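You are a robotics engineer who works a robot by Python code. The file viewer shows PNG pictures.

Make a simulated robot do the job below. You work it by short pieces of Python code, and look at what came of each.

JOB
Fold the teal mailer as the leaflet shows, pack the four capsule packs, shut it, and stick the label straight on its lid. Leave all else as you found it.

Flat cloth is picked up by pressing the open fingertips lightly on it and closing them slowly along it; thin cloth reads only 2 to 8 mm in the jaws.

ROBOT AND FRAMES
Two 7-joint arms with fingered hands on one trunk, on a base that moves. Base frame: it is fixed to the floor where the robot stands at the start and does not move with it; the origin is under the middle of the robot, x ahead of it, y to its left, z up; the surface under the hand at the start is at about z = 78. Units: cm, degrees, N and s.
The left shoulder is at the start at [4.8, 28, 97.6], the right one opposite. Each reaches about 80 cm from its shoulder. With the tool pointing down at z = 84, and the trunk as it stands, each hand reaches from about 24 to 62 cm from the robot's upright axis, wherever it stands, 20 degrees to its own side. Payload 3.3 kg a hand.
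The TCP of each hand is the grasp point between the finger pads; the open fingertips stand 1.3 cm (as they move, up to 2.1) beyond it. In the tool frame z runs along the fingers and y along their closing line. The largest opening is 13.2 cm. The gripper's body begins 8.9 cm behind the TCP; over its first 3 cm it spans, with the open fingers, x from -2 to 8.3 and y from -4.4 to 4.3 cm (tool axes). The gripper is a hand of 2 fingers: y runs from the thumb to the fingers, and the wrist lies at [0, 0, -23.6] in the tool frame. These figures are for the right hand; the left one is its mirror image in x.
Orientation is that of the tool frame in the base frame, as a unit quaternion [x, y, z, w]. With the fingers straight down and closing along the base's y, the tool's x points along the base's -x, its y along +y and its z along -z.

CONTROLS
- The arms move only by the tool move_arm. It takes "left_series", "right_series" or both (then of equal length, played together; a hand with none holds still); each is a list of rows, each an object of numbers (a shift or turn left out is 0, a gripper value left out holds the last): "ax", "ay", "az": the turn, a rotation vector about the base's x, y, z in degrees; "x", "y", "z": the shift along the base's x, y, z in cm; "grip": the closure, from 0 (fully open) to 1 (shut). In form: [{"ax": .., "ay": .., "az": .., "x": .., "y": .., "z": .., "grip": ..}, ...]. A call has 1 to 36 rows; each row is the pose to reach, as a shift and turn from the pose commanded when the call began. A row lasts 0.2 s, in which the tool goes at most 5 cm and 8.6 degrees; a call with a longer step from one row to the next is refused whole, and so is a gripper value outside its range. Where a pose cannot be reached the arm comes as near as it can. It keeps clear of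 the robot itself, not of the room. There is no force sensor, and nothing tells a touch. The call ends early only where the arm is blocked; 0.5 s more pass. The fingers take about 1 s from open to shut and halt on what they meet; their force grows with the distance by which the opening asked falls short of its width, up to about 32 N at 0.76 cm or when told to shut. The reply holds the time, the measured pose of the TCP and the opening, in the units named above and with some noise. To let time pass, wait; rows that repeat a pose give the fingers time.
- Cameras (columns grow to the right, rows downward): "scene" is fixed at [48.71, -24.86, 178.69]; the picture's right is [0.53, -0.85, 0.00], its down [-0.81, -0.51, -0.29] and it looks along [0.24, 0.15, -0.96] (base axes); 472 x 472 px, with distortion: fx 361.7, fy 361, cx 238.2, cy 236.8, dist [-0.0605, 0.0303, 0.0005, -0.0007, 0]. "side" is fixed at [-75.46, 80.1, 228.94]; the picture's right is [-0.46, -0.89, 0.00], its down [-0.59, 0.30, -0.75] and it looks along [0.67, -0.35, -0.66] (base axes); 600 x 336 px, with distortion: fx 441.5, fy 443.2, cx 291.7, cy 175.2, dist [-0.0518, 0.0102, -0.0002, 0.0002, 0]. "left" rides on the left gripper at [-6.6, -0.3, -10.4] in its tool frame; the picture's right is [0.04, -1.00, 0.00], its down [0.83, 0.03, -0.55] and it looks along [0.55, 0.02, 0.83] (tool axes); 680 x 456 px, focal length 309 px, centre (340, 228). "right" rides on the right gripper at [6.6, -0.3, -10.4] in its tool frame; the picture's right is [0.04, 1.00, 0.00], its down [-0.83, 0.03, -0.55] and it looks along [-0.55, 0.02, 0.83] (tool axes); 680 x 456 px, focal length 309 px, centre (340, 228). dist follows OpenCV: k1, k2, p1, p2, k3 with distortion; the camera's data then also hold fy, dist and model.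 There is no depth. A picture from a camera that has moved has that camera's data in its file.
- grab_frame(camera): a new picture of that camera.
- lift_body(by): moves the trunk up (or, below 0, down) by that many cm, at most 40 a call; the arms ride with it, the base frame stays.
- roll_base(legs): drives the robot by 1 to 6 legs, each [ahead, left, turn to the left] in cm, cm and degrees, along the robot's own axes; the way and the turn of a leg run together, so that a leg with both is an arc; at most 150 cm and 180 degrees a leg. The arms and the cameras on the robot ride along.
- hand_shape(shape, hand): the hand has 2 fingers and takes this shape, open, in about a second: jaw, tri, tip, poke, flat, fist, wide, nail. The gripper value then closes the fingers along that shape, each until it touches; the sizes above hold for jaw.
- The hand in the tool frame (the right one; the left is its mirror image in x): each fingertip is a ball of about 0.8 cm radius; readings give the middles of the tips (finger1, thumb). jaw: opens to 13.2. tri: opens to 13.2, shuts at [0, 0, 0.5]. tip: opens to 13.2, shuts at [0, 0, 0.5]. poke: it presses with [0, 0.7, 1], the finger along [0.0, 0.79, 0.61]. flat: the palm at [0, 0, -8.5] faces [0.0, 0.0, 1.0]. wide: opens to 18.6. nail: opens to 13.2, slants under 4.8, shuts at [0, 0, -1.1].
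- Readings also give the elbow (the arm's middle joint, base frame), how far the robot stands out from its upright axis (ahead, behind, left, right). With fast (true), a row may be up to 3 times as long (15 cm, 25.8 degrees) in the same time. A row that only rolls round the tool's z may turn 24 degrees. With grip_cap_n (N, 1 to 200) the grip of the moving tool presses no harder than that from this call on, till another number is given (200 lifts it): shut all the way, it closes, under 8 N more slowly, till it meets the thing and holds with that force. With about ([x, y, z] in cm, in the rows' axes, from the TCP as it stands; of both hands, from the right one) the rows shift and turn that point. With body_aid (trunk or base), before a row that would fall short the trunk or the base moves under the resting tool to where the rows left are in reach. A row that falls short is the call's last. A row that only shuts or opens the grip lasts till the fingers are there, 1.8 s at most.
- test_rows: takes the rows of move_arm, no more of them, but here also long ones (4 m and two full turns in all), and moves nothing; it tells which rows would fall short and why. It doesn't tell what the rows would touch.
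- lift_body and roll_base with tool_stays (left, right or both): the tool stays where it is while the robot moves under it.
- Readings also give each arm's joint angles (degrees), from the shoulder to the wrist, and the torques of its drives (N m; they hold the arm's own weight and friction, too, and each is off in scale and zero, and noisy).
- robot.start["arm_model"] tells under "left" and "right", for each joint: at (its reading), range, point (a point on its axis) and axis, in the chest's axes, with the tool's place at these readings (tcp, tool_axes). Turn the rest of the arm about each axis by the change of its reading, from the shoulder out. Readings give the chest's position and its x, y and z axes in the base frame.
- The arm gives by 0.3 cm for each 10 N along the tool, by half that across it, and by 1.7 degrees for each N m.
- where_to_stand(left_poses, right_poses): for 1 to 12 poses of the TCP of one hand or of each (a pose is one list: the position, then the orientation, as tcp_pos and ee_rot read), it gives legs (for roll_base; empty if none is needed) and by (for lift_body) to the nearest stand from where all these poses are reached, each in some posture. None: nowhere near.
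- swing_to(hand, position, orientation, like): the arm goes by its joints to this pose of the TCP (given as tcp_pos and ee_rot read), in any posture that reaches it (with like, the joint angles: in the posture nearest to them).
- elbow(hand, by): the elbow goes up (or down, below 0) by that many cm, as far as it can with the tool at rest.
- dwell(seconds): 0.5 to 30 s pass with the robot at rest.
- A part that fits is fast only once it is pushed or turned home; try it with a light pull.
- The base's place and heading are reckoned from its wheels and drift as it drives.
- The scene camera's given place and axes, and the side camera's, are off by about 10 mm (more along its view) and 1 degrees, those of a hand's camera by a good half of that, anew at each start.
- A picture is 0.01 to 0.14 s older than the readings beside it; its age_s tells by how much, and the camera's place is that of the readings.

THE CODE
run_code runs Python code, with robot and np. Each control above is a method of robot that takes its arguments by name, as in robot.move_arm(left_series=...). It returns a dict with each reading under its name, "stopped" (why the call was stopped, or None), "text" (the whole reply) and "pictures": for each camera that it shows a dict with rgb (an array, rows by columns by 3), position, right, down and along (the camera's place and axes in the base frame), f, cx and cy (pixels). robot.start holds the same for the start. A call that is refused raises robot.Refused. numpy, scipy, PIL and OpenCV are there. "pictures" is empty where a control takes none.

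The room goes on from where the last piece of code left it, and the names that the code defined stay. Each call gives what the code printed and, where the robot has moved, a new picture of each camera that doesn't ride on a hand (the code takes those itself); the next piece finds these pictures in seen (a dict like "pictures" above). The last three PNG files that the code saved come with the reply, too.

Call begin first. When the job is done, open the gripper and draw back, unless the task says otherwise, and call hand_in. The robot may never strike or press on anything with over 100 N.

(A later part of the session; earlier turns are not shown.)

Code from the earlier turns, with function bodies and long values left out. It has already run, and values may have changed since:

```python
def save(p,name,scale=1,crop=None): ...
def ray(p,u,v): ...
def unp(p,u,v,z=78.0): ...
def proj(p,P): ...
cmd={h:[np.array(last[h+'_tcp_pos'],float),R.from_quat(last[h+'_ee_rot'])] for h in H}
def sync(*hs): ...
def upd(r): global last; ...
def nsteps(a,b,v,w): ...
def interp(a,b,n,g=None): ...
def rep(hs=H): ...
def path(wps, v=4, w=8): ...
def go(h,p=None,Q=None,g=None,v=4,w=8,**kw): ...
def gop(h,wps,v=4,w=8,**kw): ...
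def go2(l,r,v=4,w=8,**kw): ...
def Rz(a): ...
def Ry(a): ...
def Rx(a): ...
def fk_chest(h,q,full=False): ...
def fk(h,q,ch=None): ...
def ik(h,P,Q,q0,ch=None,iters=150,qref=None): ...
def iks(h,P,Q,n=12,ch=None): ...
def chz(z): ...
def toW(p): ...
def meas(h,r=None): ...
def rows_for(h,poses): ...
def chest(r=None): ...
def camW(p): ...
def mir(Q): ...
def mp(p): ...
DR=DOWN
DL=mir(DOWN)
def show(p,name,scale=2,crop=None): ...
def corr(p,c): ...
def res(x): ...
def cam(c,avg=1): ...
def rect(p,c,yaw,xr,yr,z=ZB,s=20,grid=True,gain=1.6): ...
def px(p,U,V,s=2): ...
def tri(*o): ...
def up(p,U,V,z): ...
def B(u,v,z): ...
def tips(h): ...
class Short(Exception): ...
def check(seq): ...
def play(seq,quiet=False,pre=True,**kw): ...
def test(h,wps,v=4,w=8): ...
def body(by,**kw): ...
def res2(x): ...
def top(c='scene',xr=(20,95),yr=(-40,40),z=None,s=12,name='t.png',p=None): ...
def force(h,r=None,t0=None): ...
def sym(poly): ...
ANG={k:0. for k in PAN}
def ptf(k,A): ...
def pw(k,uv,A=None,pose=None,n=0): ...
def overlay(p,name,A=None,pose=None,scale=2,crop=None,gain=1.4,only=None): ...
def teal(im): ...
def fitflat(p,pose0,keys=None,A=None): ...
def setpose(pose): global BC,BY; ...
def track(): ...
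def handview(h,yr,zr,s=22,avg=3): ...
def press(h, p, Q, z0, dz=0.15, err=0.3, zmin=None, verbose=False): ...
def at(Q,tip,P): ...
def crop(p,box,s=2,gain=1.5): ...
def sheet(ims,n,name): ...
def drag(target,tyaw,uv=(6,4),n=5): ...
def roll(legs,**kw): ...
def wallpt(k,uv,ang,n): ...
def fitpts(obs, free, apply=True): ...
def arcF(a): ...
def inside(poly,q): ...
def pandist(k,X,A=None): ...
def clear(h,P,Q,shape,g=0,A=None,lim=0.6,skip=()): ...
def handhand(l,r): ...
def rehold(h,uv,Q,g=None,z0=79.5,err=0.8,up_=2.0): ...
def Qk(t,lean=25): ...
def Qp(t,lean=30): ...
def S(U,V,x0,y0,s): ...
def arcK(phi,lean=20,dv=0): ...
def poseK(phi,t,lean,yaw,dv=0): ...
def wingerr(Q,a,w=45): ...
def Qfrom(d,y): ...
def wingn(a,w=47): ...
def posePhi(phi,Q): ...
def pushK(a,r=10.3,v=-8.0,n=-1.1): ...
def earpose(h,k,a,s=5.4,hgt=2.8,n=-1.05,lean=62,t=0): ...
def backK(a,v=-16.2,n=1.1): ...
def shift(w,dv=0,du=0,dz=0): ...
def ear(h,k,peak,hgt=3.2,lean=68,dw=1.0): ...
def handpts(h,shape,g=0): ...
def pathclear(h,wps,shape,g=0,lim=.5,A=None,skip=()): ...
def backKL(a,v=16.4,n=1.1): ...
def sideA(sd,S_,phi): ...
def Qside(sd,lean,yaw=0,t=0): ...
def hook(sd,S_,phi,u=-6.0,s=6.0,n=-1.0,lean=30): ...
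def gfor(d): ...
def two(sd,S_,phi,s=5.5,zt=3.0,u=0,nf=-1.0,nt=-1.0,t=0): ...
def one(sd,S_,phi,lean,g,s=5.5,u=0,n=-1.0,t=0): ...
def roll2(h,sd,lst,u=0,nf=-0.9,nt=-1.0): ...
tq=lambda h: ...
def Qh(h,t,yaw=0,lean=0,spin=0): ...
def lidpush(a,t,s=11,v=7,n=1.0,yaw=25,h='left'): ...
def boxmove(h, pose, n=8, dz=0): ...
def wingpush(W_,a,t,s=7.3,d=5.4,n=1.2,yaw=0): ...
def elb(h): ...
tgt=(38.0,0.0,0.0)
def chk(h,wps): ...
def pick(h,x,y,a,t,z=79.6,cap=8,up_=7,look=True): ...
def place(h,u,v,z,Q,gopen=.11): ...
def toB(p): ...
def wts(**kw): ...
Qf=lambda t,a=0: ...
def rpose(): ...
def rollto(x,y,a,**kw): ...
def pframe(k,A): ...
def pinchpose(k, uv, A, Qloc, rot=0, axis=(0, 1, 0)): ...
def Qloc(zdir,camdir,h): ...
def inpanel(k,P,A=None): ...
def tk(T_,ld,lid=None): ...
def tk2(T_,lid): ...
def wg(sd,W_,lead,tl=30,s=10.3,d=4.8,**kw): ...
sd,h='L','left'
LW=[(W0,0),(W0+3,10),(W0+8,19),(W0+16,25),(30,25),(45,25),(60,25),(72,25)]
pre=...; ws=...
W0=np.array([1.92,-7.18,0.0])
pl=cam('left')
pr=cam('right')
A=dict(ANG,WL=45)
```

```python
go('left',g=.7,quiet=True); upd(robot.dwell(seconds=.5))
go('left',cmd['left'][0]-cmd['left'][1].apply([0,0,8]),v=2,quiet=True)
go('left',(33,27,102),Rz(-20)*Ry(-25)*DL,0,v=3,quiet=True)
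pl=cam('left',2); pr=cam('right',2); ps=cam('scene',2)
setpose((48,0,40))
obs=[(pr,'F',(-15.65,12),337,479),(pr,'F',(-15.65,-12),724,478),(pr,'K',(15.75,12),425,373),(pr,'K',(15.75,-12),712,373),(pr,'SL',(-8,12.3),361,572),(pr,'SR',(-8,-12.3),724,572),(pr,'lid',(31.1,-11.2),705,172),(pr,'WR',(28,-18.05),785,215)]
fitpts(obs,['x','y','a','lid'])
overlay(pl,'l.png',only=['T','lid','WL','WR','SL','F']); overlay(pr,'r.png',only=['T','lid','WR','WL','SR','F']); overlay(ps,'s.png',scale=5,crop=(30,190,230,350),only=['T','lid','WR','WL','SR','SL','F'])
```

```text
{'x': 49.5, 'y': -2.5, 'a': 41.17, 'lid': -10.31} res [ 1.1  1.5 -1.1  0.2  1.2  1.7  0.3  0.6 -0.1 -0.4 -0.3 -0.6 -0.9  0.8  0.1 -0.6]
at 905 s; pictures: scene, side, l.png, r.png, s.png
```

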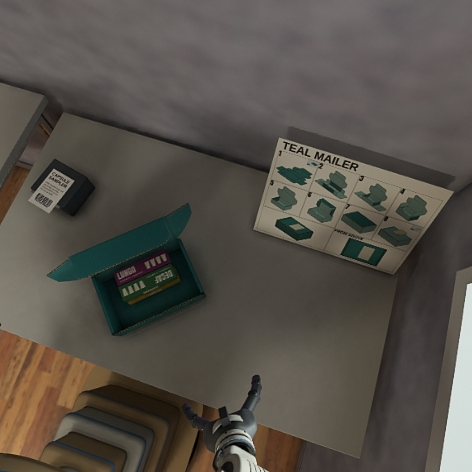

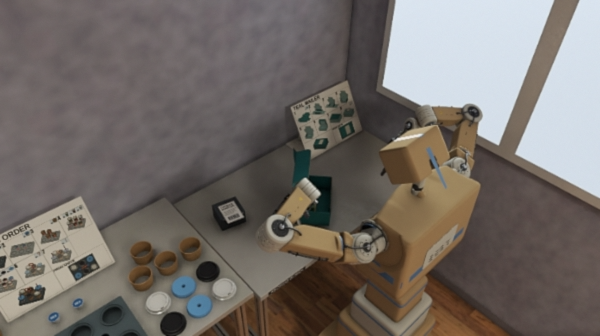

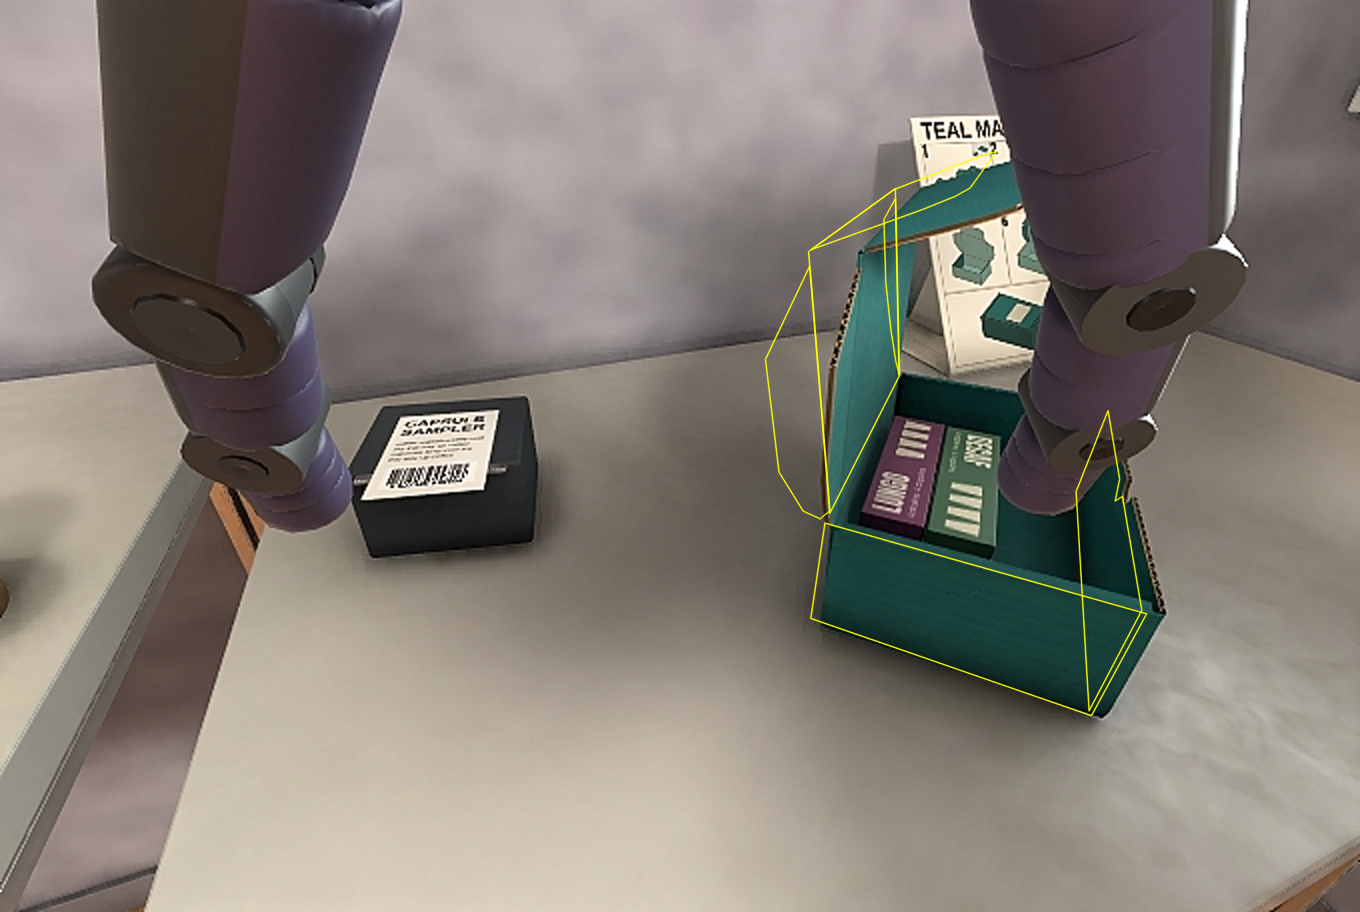

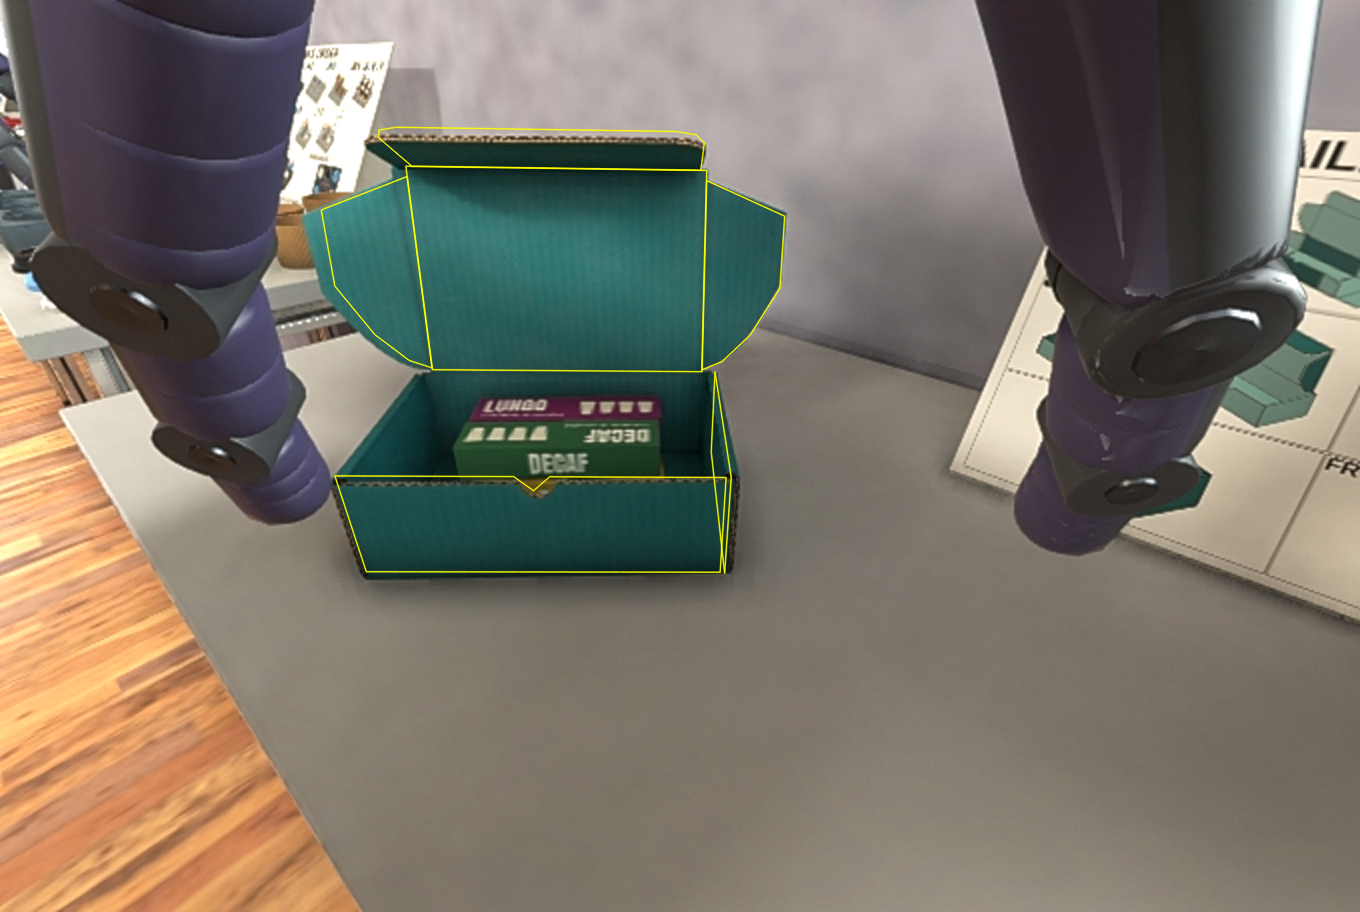

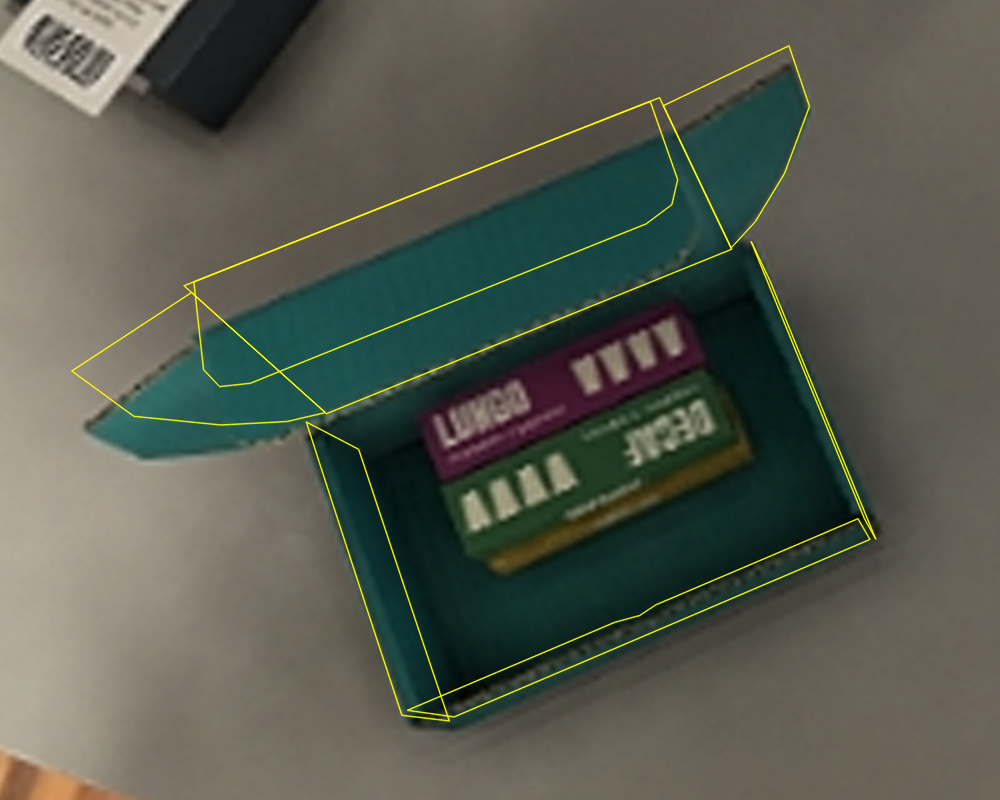

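```python
obs=[(pr,'F',(-15.65,12),341,482),(pr,'F',(-15.65,-12),730,481),(pr,'SL',(-8,12.3),366,578),(pr,'SR',(-8,-12.3),731,572),(pr,'WR',(28,-18.05),785,214),(pr,'WL',(28,18.05),303,216),
(pl,'SL',(-8,20.15),1163,616),(pl,'SL',(8,20.15),830,526),(pl,'lid',(31.1,11.2),861,254),(pl,'WL',(28,18.05),833,368),(pl,'K',(15.75,-12),902,374),
(ps,'WL',(28,18.05),*S(86,430,30,190,5)),(ps,'WR',(28,-18.05),*S(793,67,30,190,5))]
fitpts(obs,['x','y','a','lid','WL','WR'])
def sidegrip(z,u=-4.3,t=12): return [(B(u,12.1,z),Qside('L',0,0,t),None)],[(B(u,-12.1,z),Qside('R',0,0,t),None)]
hi=sidegrip(91); lo=sidegrip(82.8)
for h,a_,b_ in zip(('left','right'),hi,lo): print(h,chk(h,a_+b_),pathclear(h,a_+b_,'jaw',.7,lim=1.2))
```

```text
{'x': 49.38, 'y': -2.85, 'a': 42.52, 'lid': -2.89, 'WL': 4.37, 'WR': -20.98} res [ 2.2  0.3 -1.   1.6  1.5 -0.5  0.5 -0.7 -0.3  0.6  1.1  1.1  1.3  1.5 -2.6 -0.  -0.1  1.  -0.   1.   0.3  0.5 -0.  -0.3  0.2 -0.4]
left True {'IL:f1distTIP': 1.2}
right True {'IR:f1distTIP': 1.2}
at 905 s; pictures: scene, side
```

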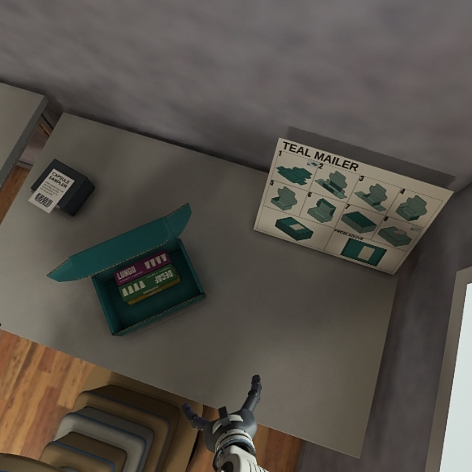

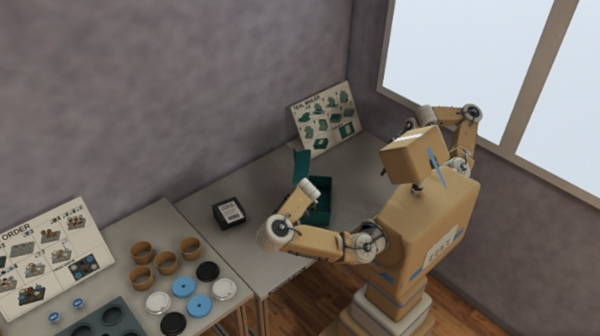

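```python
go2([(None,None,.7)],[(None,None,.7)],quiet=True)
go2([((32,10,97),Rz(15)*Ry(-12)*DL,None)]+hi[0],[((44,-24,96),Rz(42)*Ry(-15)*DR,None)]+hi[1],v=3,quiet=True)
go2(*lo,v=1.5,quiet=True)
go2([(None,None,1)],[(None,None,1)],grip_cap_n=12); upd(robot.dwell(seconds=.5))
tgt=(39.0,0.0,0.0)
go2(boxmove('left',tgt,n=8),boxmove('right',tgt,n=8),v=1.2,w=3)
setpose(tgt)
go2([(None,None,.7)],[(None,None,.7)],quiet=True)
go2(*sidegrip(91),v=2,quiet=True)
go2([((31,29,101),Rz(-38)*Ry(-25)*DL,None)],[((31,-29,101),Rz(38)*Ry(-25)*DR,None)],v=3,quiet=True); go2([(None,None,0)],[(None,None,0)],quiet=True)
pl=cam('left',2); pr=cam('right',2)
overlay(pl,'l.png',only=['T','lid','WL','WR','SL','F']); overlay(pr,'r.png',only=['T','lid','WR','WL','SR','F'])
```

```text
ODD: {'left hand out of reach, approached as far as the arm can': "row 6 (row 6: the arm would meet the robot's body; short by 1.4 cm and 0.0 degrees)"}
STOPPED: None
left at [38.16  3.08 84.08] err [ 0.13 -0.09 -6.92] rot err 0.3 open 3.87 j [97, -17, -110, 63, -79, 4, 123]
right at [ 54.77 -14.83  82.75] err [ 0.38 -0.16 -8.25] rot err 0.5 open 4.0 j [90, -9, -139, 21, -48, 43, 10]
Traceback (most recent call last):
  File "code164", line 3, in <module>
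    go2(*lo,v=1.5,quiet=True)
    ~~~^^^^^^^^^^^^^^^^^^^^^^
  File "code3", line 58, in go2
    def go2(l,r,v=4,w=8,**kw): return play(path({'left':l,'right':r},v,w),**kw)
                                      ~~~~^^^^^^^^^^^^^^^^^^^^^^^^^^^^^^^^^^^^^
  File "code23", line 13, in play
    if not _play(seq,quiet,**kw): raise Short('stopped')
                                  ^^^^^^^^^^^^^^^^^^^^^^
Short: stopped
at 913 s; pictures: scene, side
```

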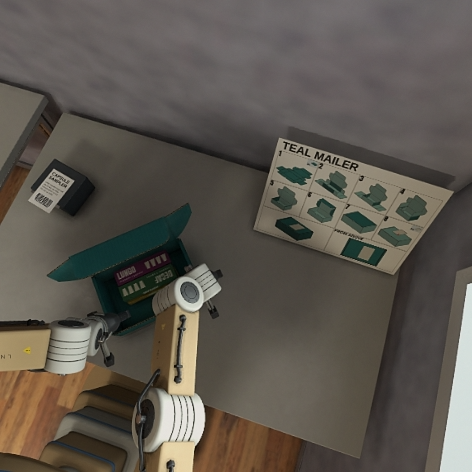

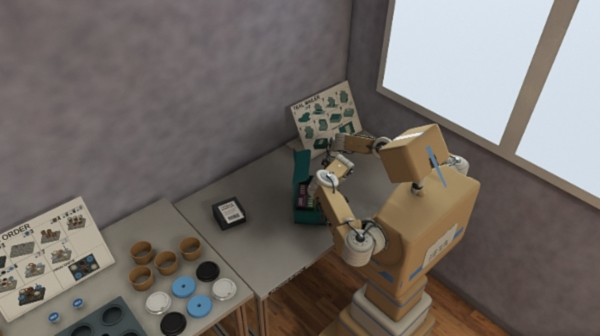

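```python
go2([(None,None,1)],[(None,None,1)],grip_cap_n=12); upd(robot.dwell(seconds=.5))
tgt=(39.0,0.0,0.0)
go2(boxmove('left',tgt,n=8),boxmove('right',tgt,n=8),v=1.2,w=3)
setpose(tgt)
go2([(None,None,.7)],[(None,None,.7)],quiet=True)
go2(*sidegrip(91),v=2,quiet=True)
go2([((31,29,101),Rz(-38)*Ry(-25)*DL,None)],[((31,-29,101),Rz(38)*Ry(-25)*DR,None)],v=3,quiet=True); go2([(None,None,0)],[(None,None,0)],quiet=True)
pl=cam('left',2); pr=cam('right',2)
overlay(pl,'l.png',only=['T','lid','WL','WR','SL','F']); overlay(pr,'r.png',only=['T','lid','WR','WL','SR','F'])
```

```text
left at [38.18  3.06 84.06] err [ 0.02 -0.01 -0.02] rot err 0.2 open 0.56 j [97, -17, -110, 63, -79, 4, 123]
right at [ 54.73 -14.77  82.73] err [-0.04  0.06 -0.02] rot err 0.2 open 0.69 j [90, -9, -139, 21, -48, 43, 10]
left at [34.65 12.08 84.15] err [-0.09  0.13  0.07] rot err 0.6 open 0.56 j [103, 9, -116, 107, -64, -8, 97]
right at [ 34.57 -12.13  82.81] err [-0.3   0.35  0.06] rot err 0.5 open 0.59 j [96, 12, -110, 106, -71, -13, 94]
at 930 s; pictures: scene, side, l.png, r.png
```

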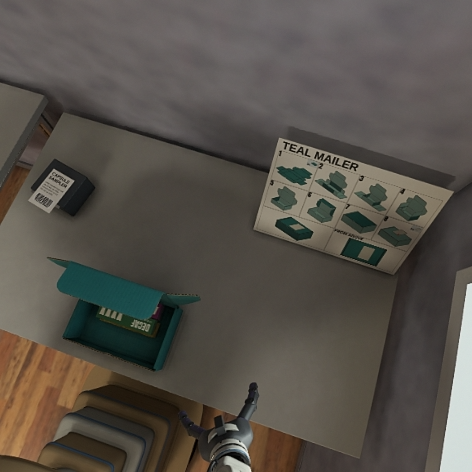

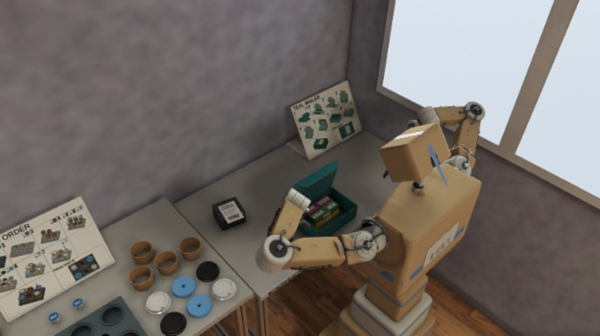

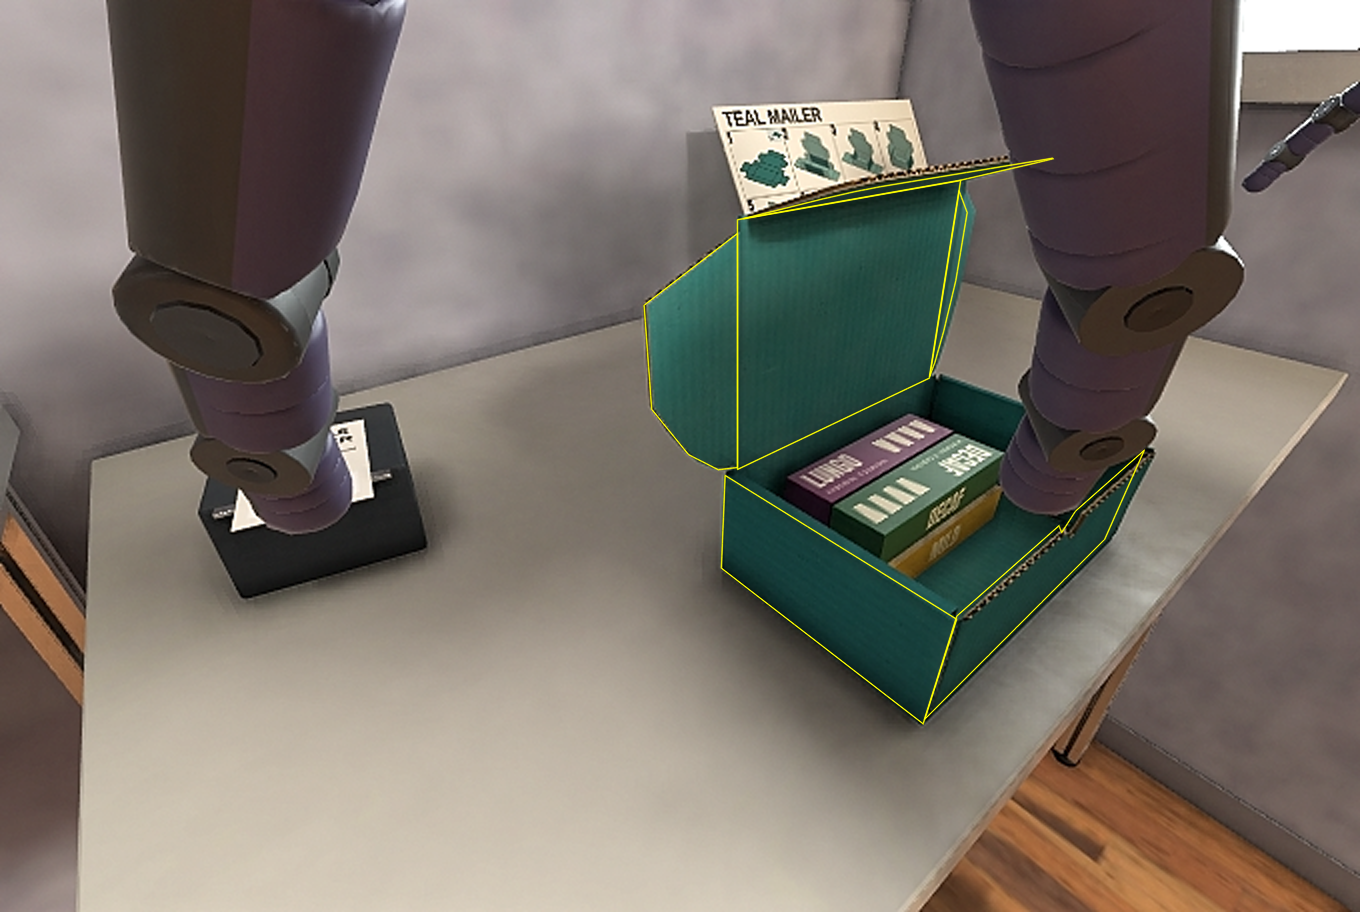

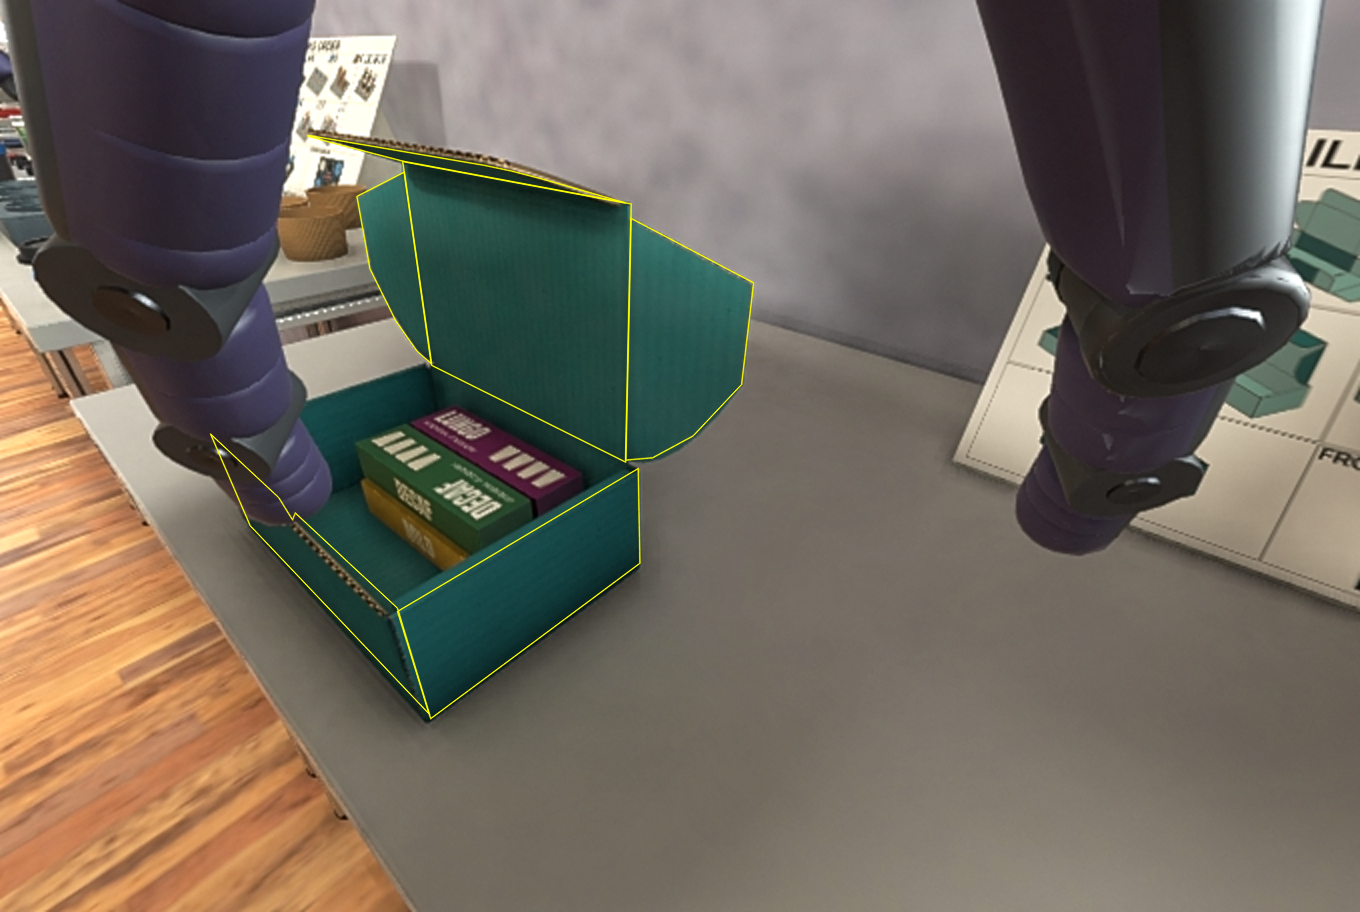

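```python
setpose((38.85,-0.1,-0.4)); ANG.update(T=74,K=89,lid=-2.5)
def wingseq(tl,end=82):
    out={}
    for sd,h in (('L','left'),('R','right')):
        w_=ANG['W'+sd]; fr=[0,.04,.1,.2,.35,.5,.65,.8,1]; ld=[0,8,14,18,18,18,18,15,8]
        out[h]=[wg(sd,w_+(end-w_)*f,l,tl=tl,s=9.6,d=5.0) for f,l in zip(fr,ld)]
        out[h].insert(0,(out[h][0][0]-out[h][0][1].apply([0,0,7]),out[h][0][1]))
    return out
for tl in (38,45):
    o=wingseq(tl); ok,t=check(path(o,3,8)); print(tl,ok,t[:400])
    print(clear('left',*o['left'][-1],'jaw',1,dict(ANG,WL=82),lim=1.2,skip=('WL',)),clear('left',*o['left'][-1],'jaw',.8,dict(ANG,WL=82),lim=1.2,skip=('WL',)),handhand((*o['left'][-1],'jaw',1),(*o['right'][-1],'jaw',1)))
```

```text
38 False right hand would fall short: row 10, 11, 12 (row 10: joint 3 at its end (1 is at the shoulder); short by 1.7 cm and 6.0 degrees; another posture of the arm reaches the last pose; with body_aid the robot looks for a place from which the rows are in reach)
{} {} (13.9, 'wrist2', 'wrist2')
45 False right hand would fall short: row 10, 11, 12, 13 (row 10: the arm is stretched; short by 2.0 cm and 7.0 degrees; another posture of the arm reaches the last pose; with body_aid the robot looks for a place from which the rows are in reach)
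{} {} (13.9, 'wrist2', 'wrist2')
at 930 s; pictures: scene, side
```

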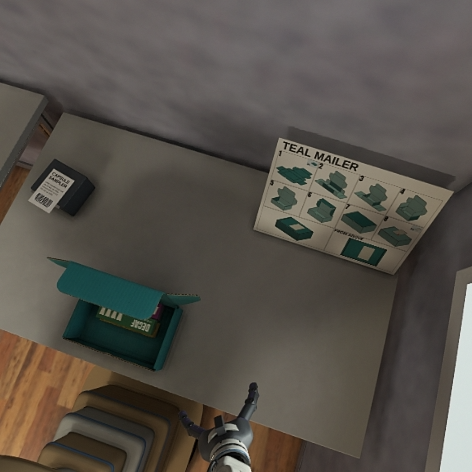

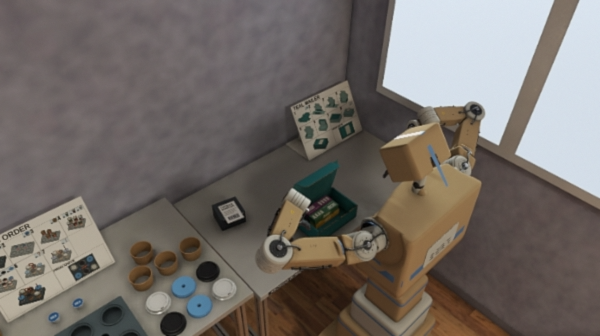

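```python
def wingseq(tl,end=82):
    out={}
    for sd,h in (('L','left'),('R','right')):
        w_=ANG['W'+sd]; fr=[0,.04,.1,.2,.35,.5,.65,.8,1]; ld=[5,10,15,18,18,18,18,15,8] if sd=='L' else [17,18,19,19,19,19,18,15,8]
        out[h]=[wg(sd,w_+(end-w_)*f,l,tl=tl,s=9.6,d=5.0) for f,l in zip(fr,ld)]
        zdir=wg(sd,w_,0,tl=tl)[1].apply([0,0,1])
        out[h].insert(0,(out[h][0][0]-zdir*6,out[h][0][1]))
    return out
o=wingseq(38); ok,t=check(path(o,3,8)); print(ok,t[:400])
for h,k in (('left','WL'),('right','WR')): print(pathclear(h,o[h][:2],'jaw',.65,lim=1.2))
if ok:
    go2([(None,None,.65)],[(None,None,.65)],quiet=True); go2(o['left'][:1],o['right'][:1],v=3,quiet=True); go2(o['left'][1:2],o['right'][1:2],v=1.5)
    pl=cam('left'); pr=cam('right')
    overlay(pl,'l.png',only=['T','lid','WL','SL']); overlay(pr,'r.png',only=['T','lid','WR','SR'])
```

```text
True every row is in reach
{}
{}
left at [47.36 16.33 95.94] err [ 0.13  0.02 -0.05] rot err 0.4 open 4.69 j [105, 32, -112, 73, -46, 39, -24]
right at [ 49.14 -16.21  95.55] err [-0.09  0.09 -0.3 ] rot err 0.4 open 4.59 j [104, 18, -126, 48, -42, 63, -38]
at 937 s; pictures: scene, side, l.png, r.png
```

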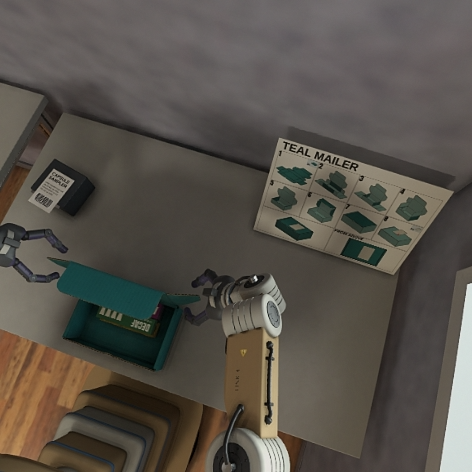

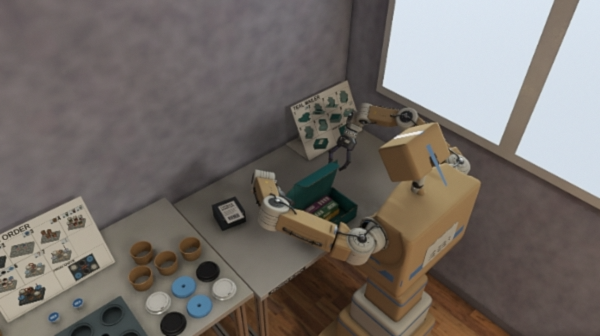

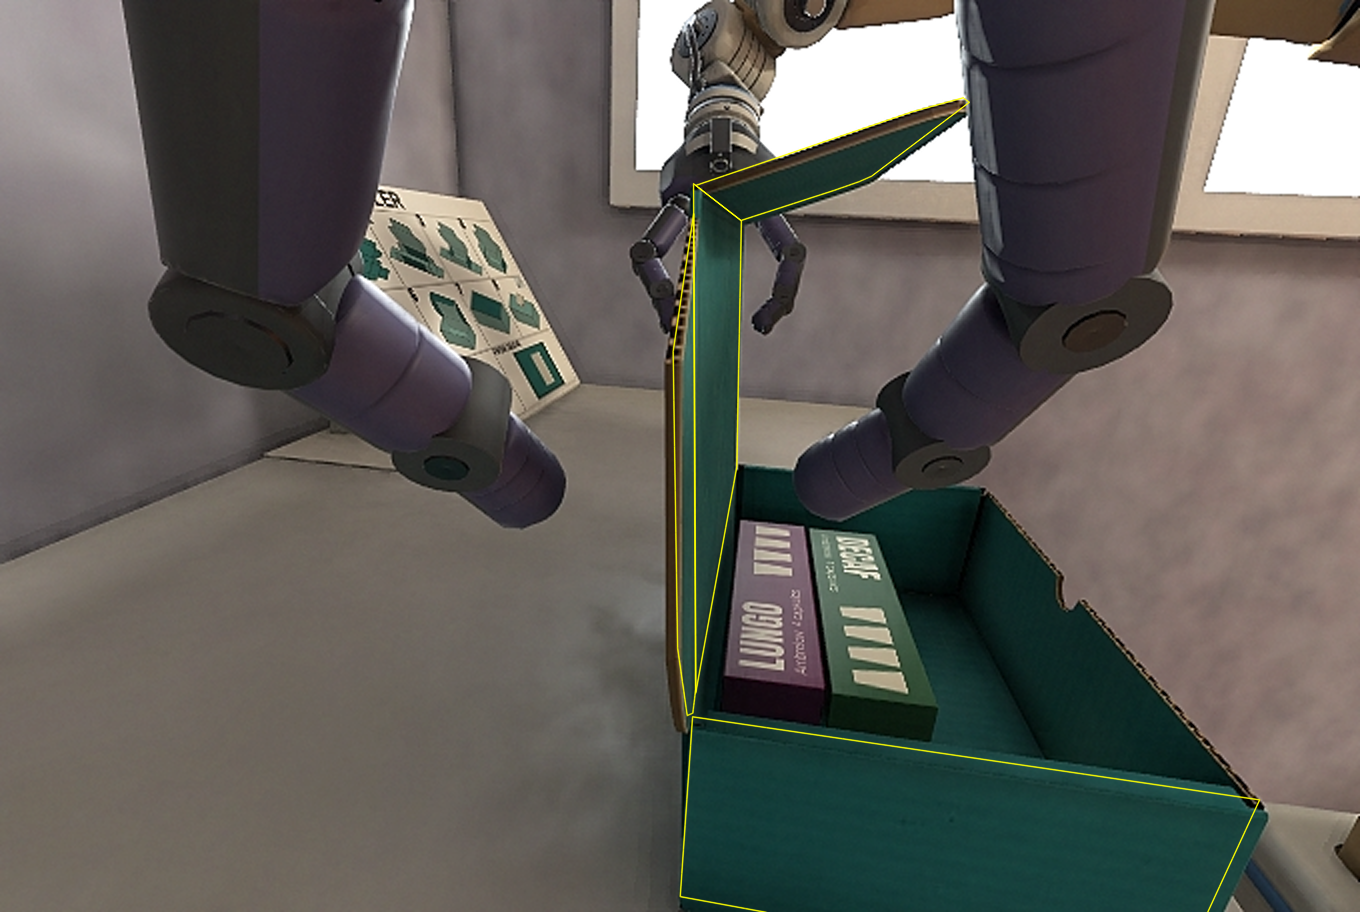

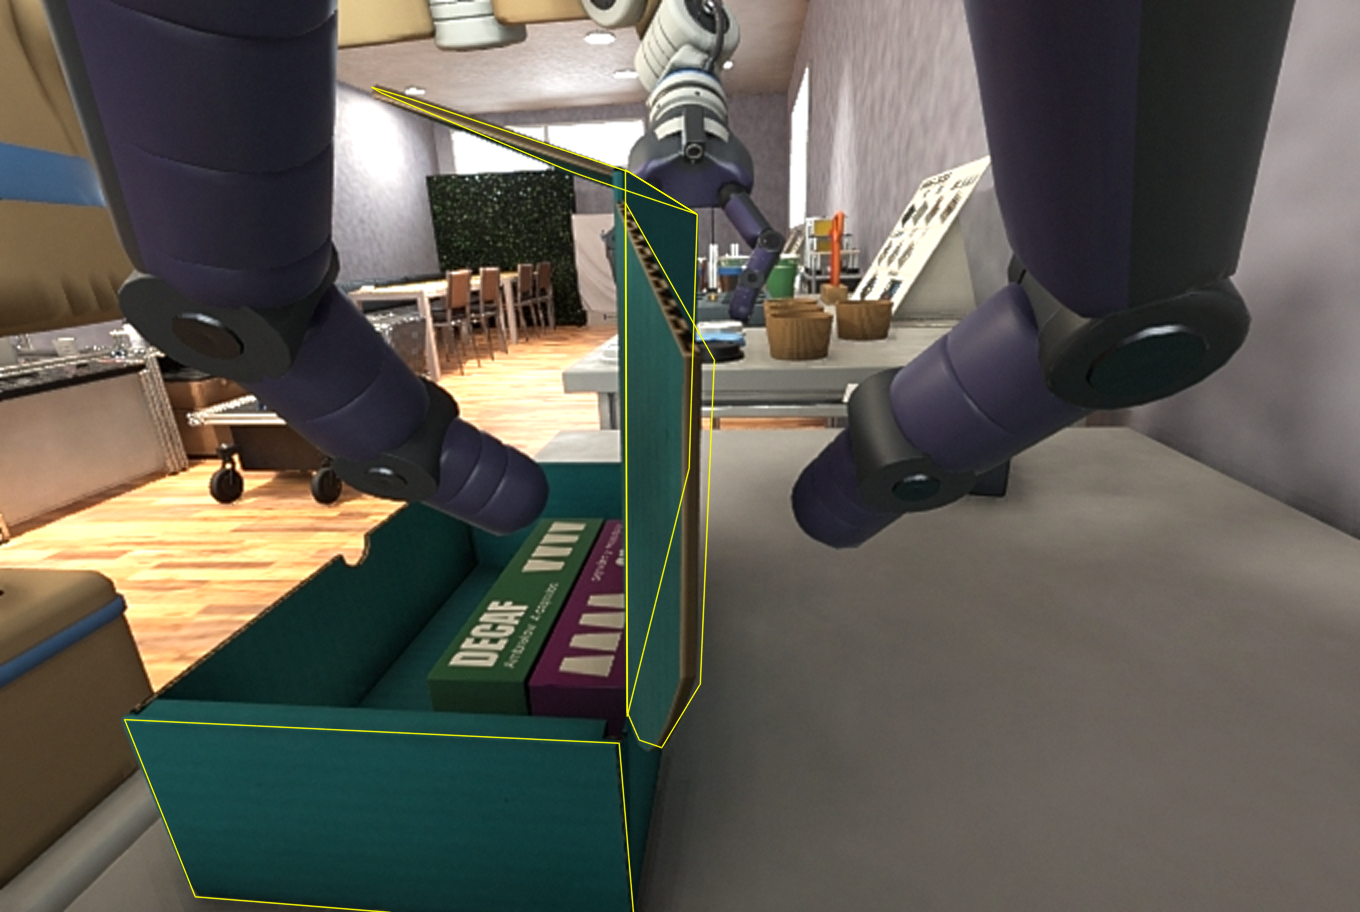

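```python
go2([(None,None,1)],[(None,None,1)],grip_cap_n=20,quiet=True); upd(robot.dwell(seconds=.5))
go2(o['left'][2:7],o['right'][2:7],v=.6,w=5)
pl=cam('left'); pr=cam('right'); A=dict(ANG,WL=43,WR=30.5)
overlay(pl,'l.png',A=A,only=['T','lid','WL','WR','SL','F']); overlay(pr,'r.png',A=A,only=['T','lid','WR','WL','SR','F'])
```

```text
left at [43.82 14.97 96.3 ] err [-0.16  0.09  0.11] rot err 0.3 open 0.09 j [107, 36, -103, 115, -57, -16, 48]
right at [ 44.4  -15.74  96.05] err [-0.29  0.11 -0.08] rot err 0.1 open 0.14 j [103, 42, -100, 111, -53, -8, 28]
at 945 s; pictures: scene, side, l.png, r.png
```

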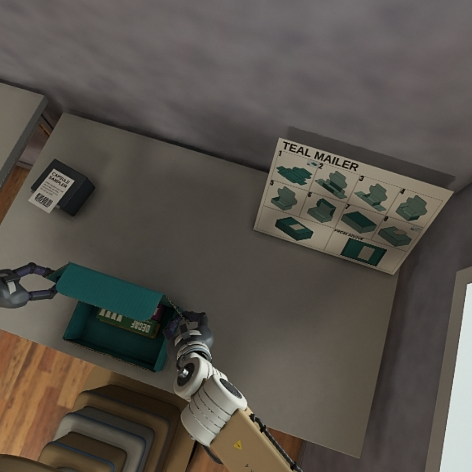

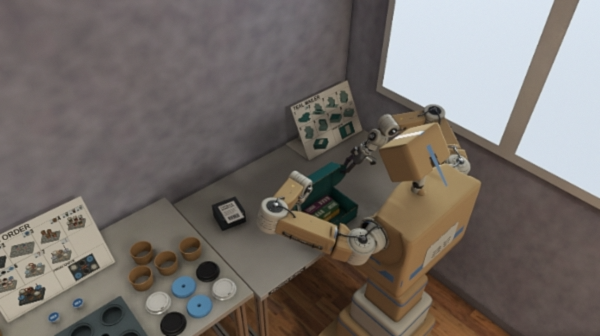

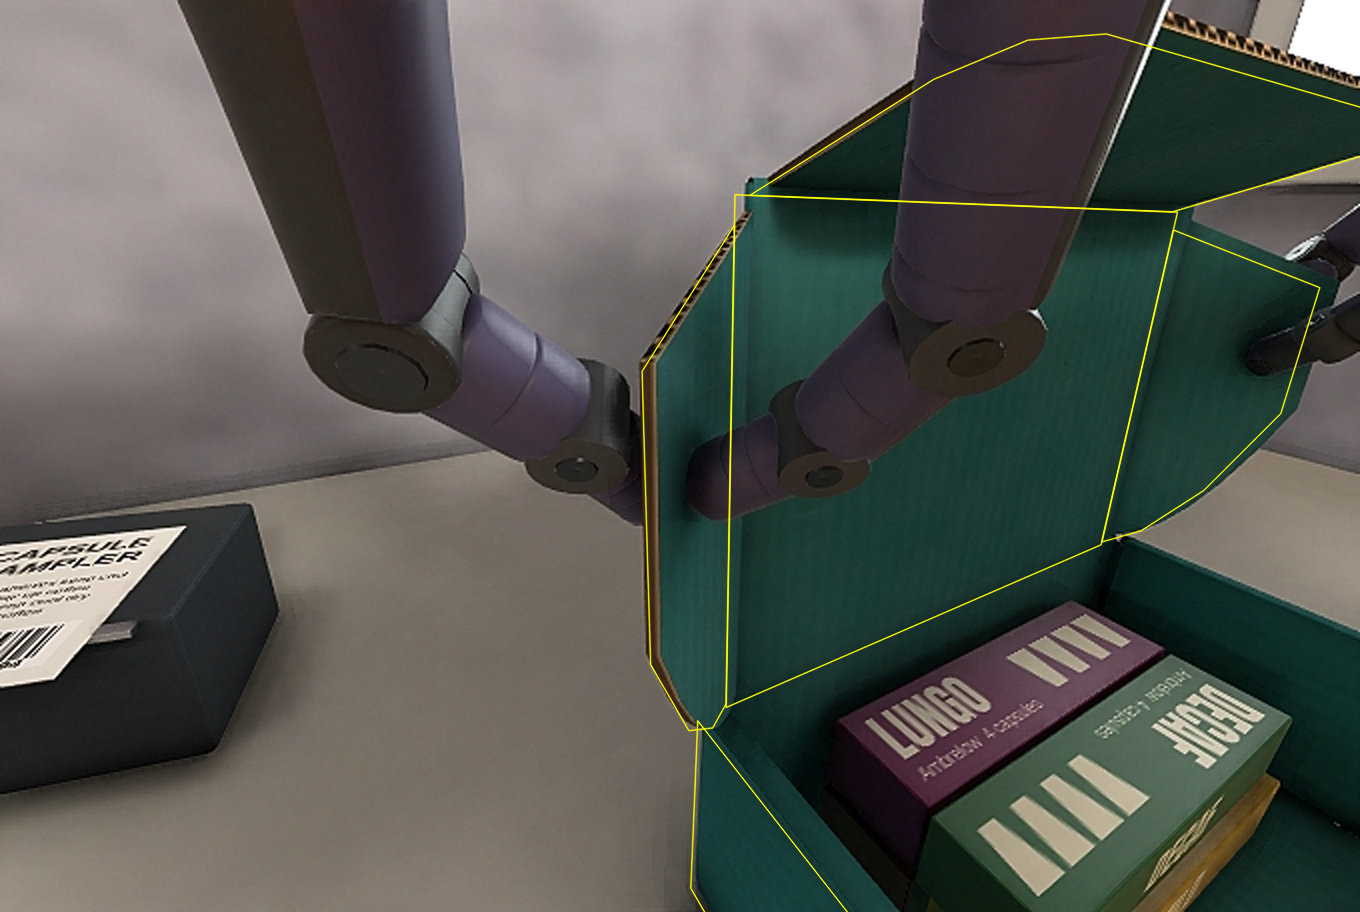

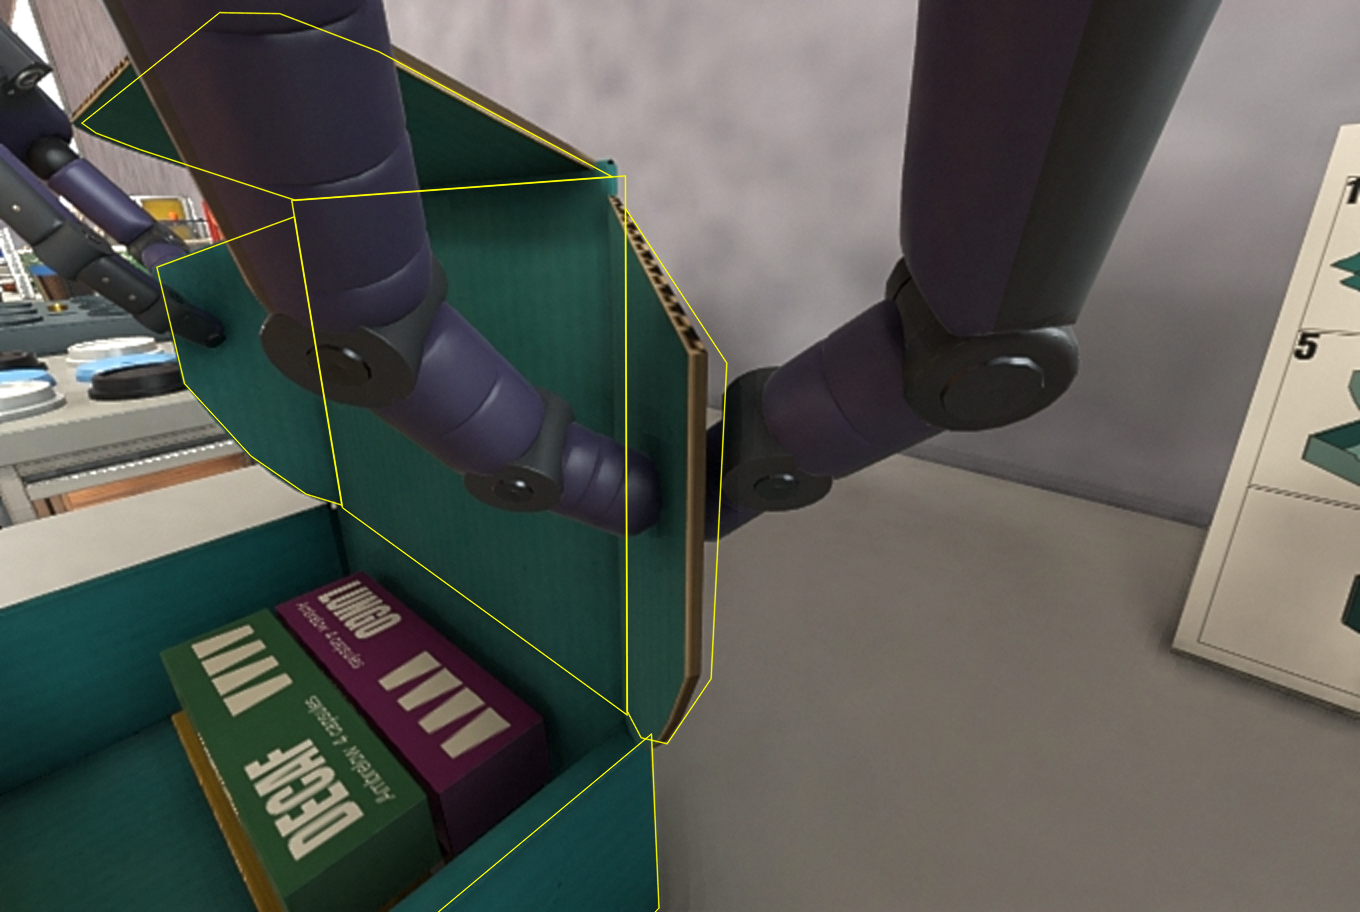

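```python
go2(o['left'][7:],o['right'][7:],v=.6,w=5); upd(robot.dwell(seconds=.5))
pl=cam('left'); pr=cam('right'); A=dict(ANG,WL=82,WR=82)
overlay(pl,'l.png',A=A,only=['T','lid','WL','WR','SL','F']); overlay(pr,'r.png',A=A,only=['T','lid','WR','WL','SR','F'])
go2([(None,None,.88)],[(None,None,.88)],quiet=True)
bk={h:[wg(sd,W_,l,tl=38,s=9.6,d=5.0) for W_,l in ((72,4),(56,0))] for sd,h in (('L','left'),('R','right'))}
go2(bk['left'],bk['right'],v=.7,w=6,quiet=True); go2([(None,None,.75)],[(None,None,.75)],quiet=True)
go2(*[[(cmd[h][0]-cmd[h][1].apply([0,0,7]),None,None)] for h in ('left','right')],v=2,quiet=True)
go2([((31,29,101),Rz(-38)*Ry(-25)*DL,None)],[((31,-29,101),Rz(38)*Ry(-25)*DR,None)],v=3,quiet=True); go2([(None,None,0)],[(None,None,0)],quiet=True)
pl=cam('left',2); pr=cam('right',2); ps=cam('scene',2); A=dict(ANG,WL=56,WR=56)
overlay(ps,'s.png',A=A,scale=5,crop=(30,230,230,390),only=['T','lid','WR','WL','SR','SL','F'])
```

```text
left at [42.44 12.   96.47] err [0.08 0.18 0.19] rot err 0.4 open 0.12 j [118, 9, -113, 114, -70, -17, 103]
right at [ 41.91 -11.84  96.3 ] err [-0.29  0.23  0.02] rot err 0.4 open 0.13 j [116, 9, -109, 114, -75, -18, 105]
at 956 s; pictures: scene, side, l.png, r.png, s.png
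```

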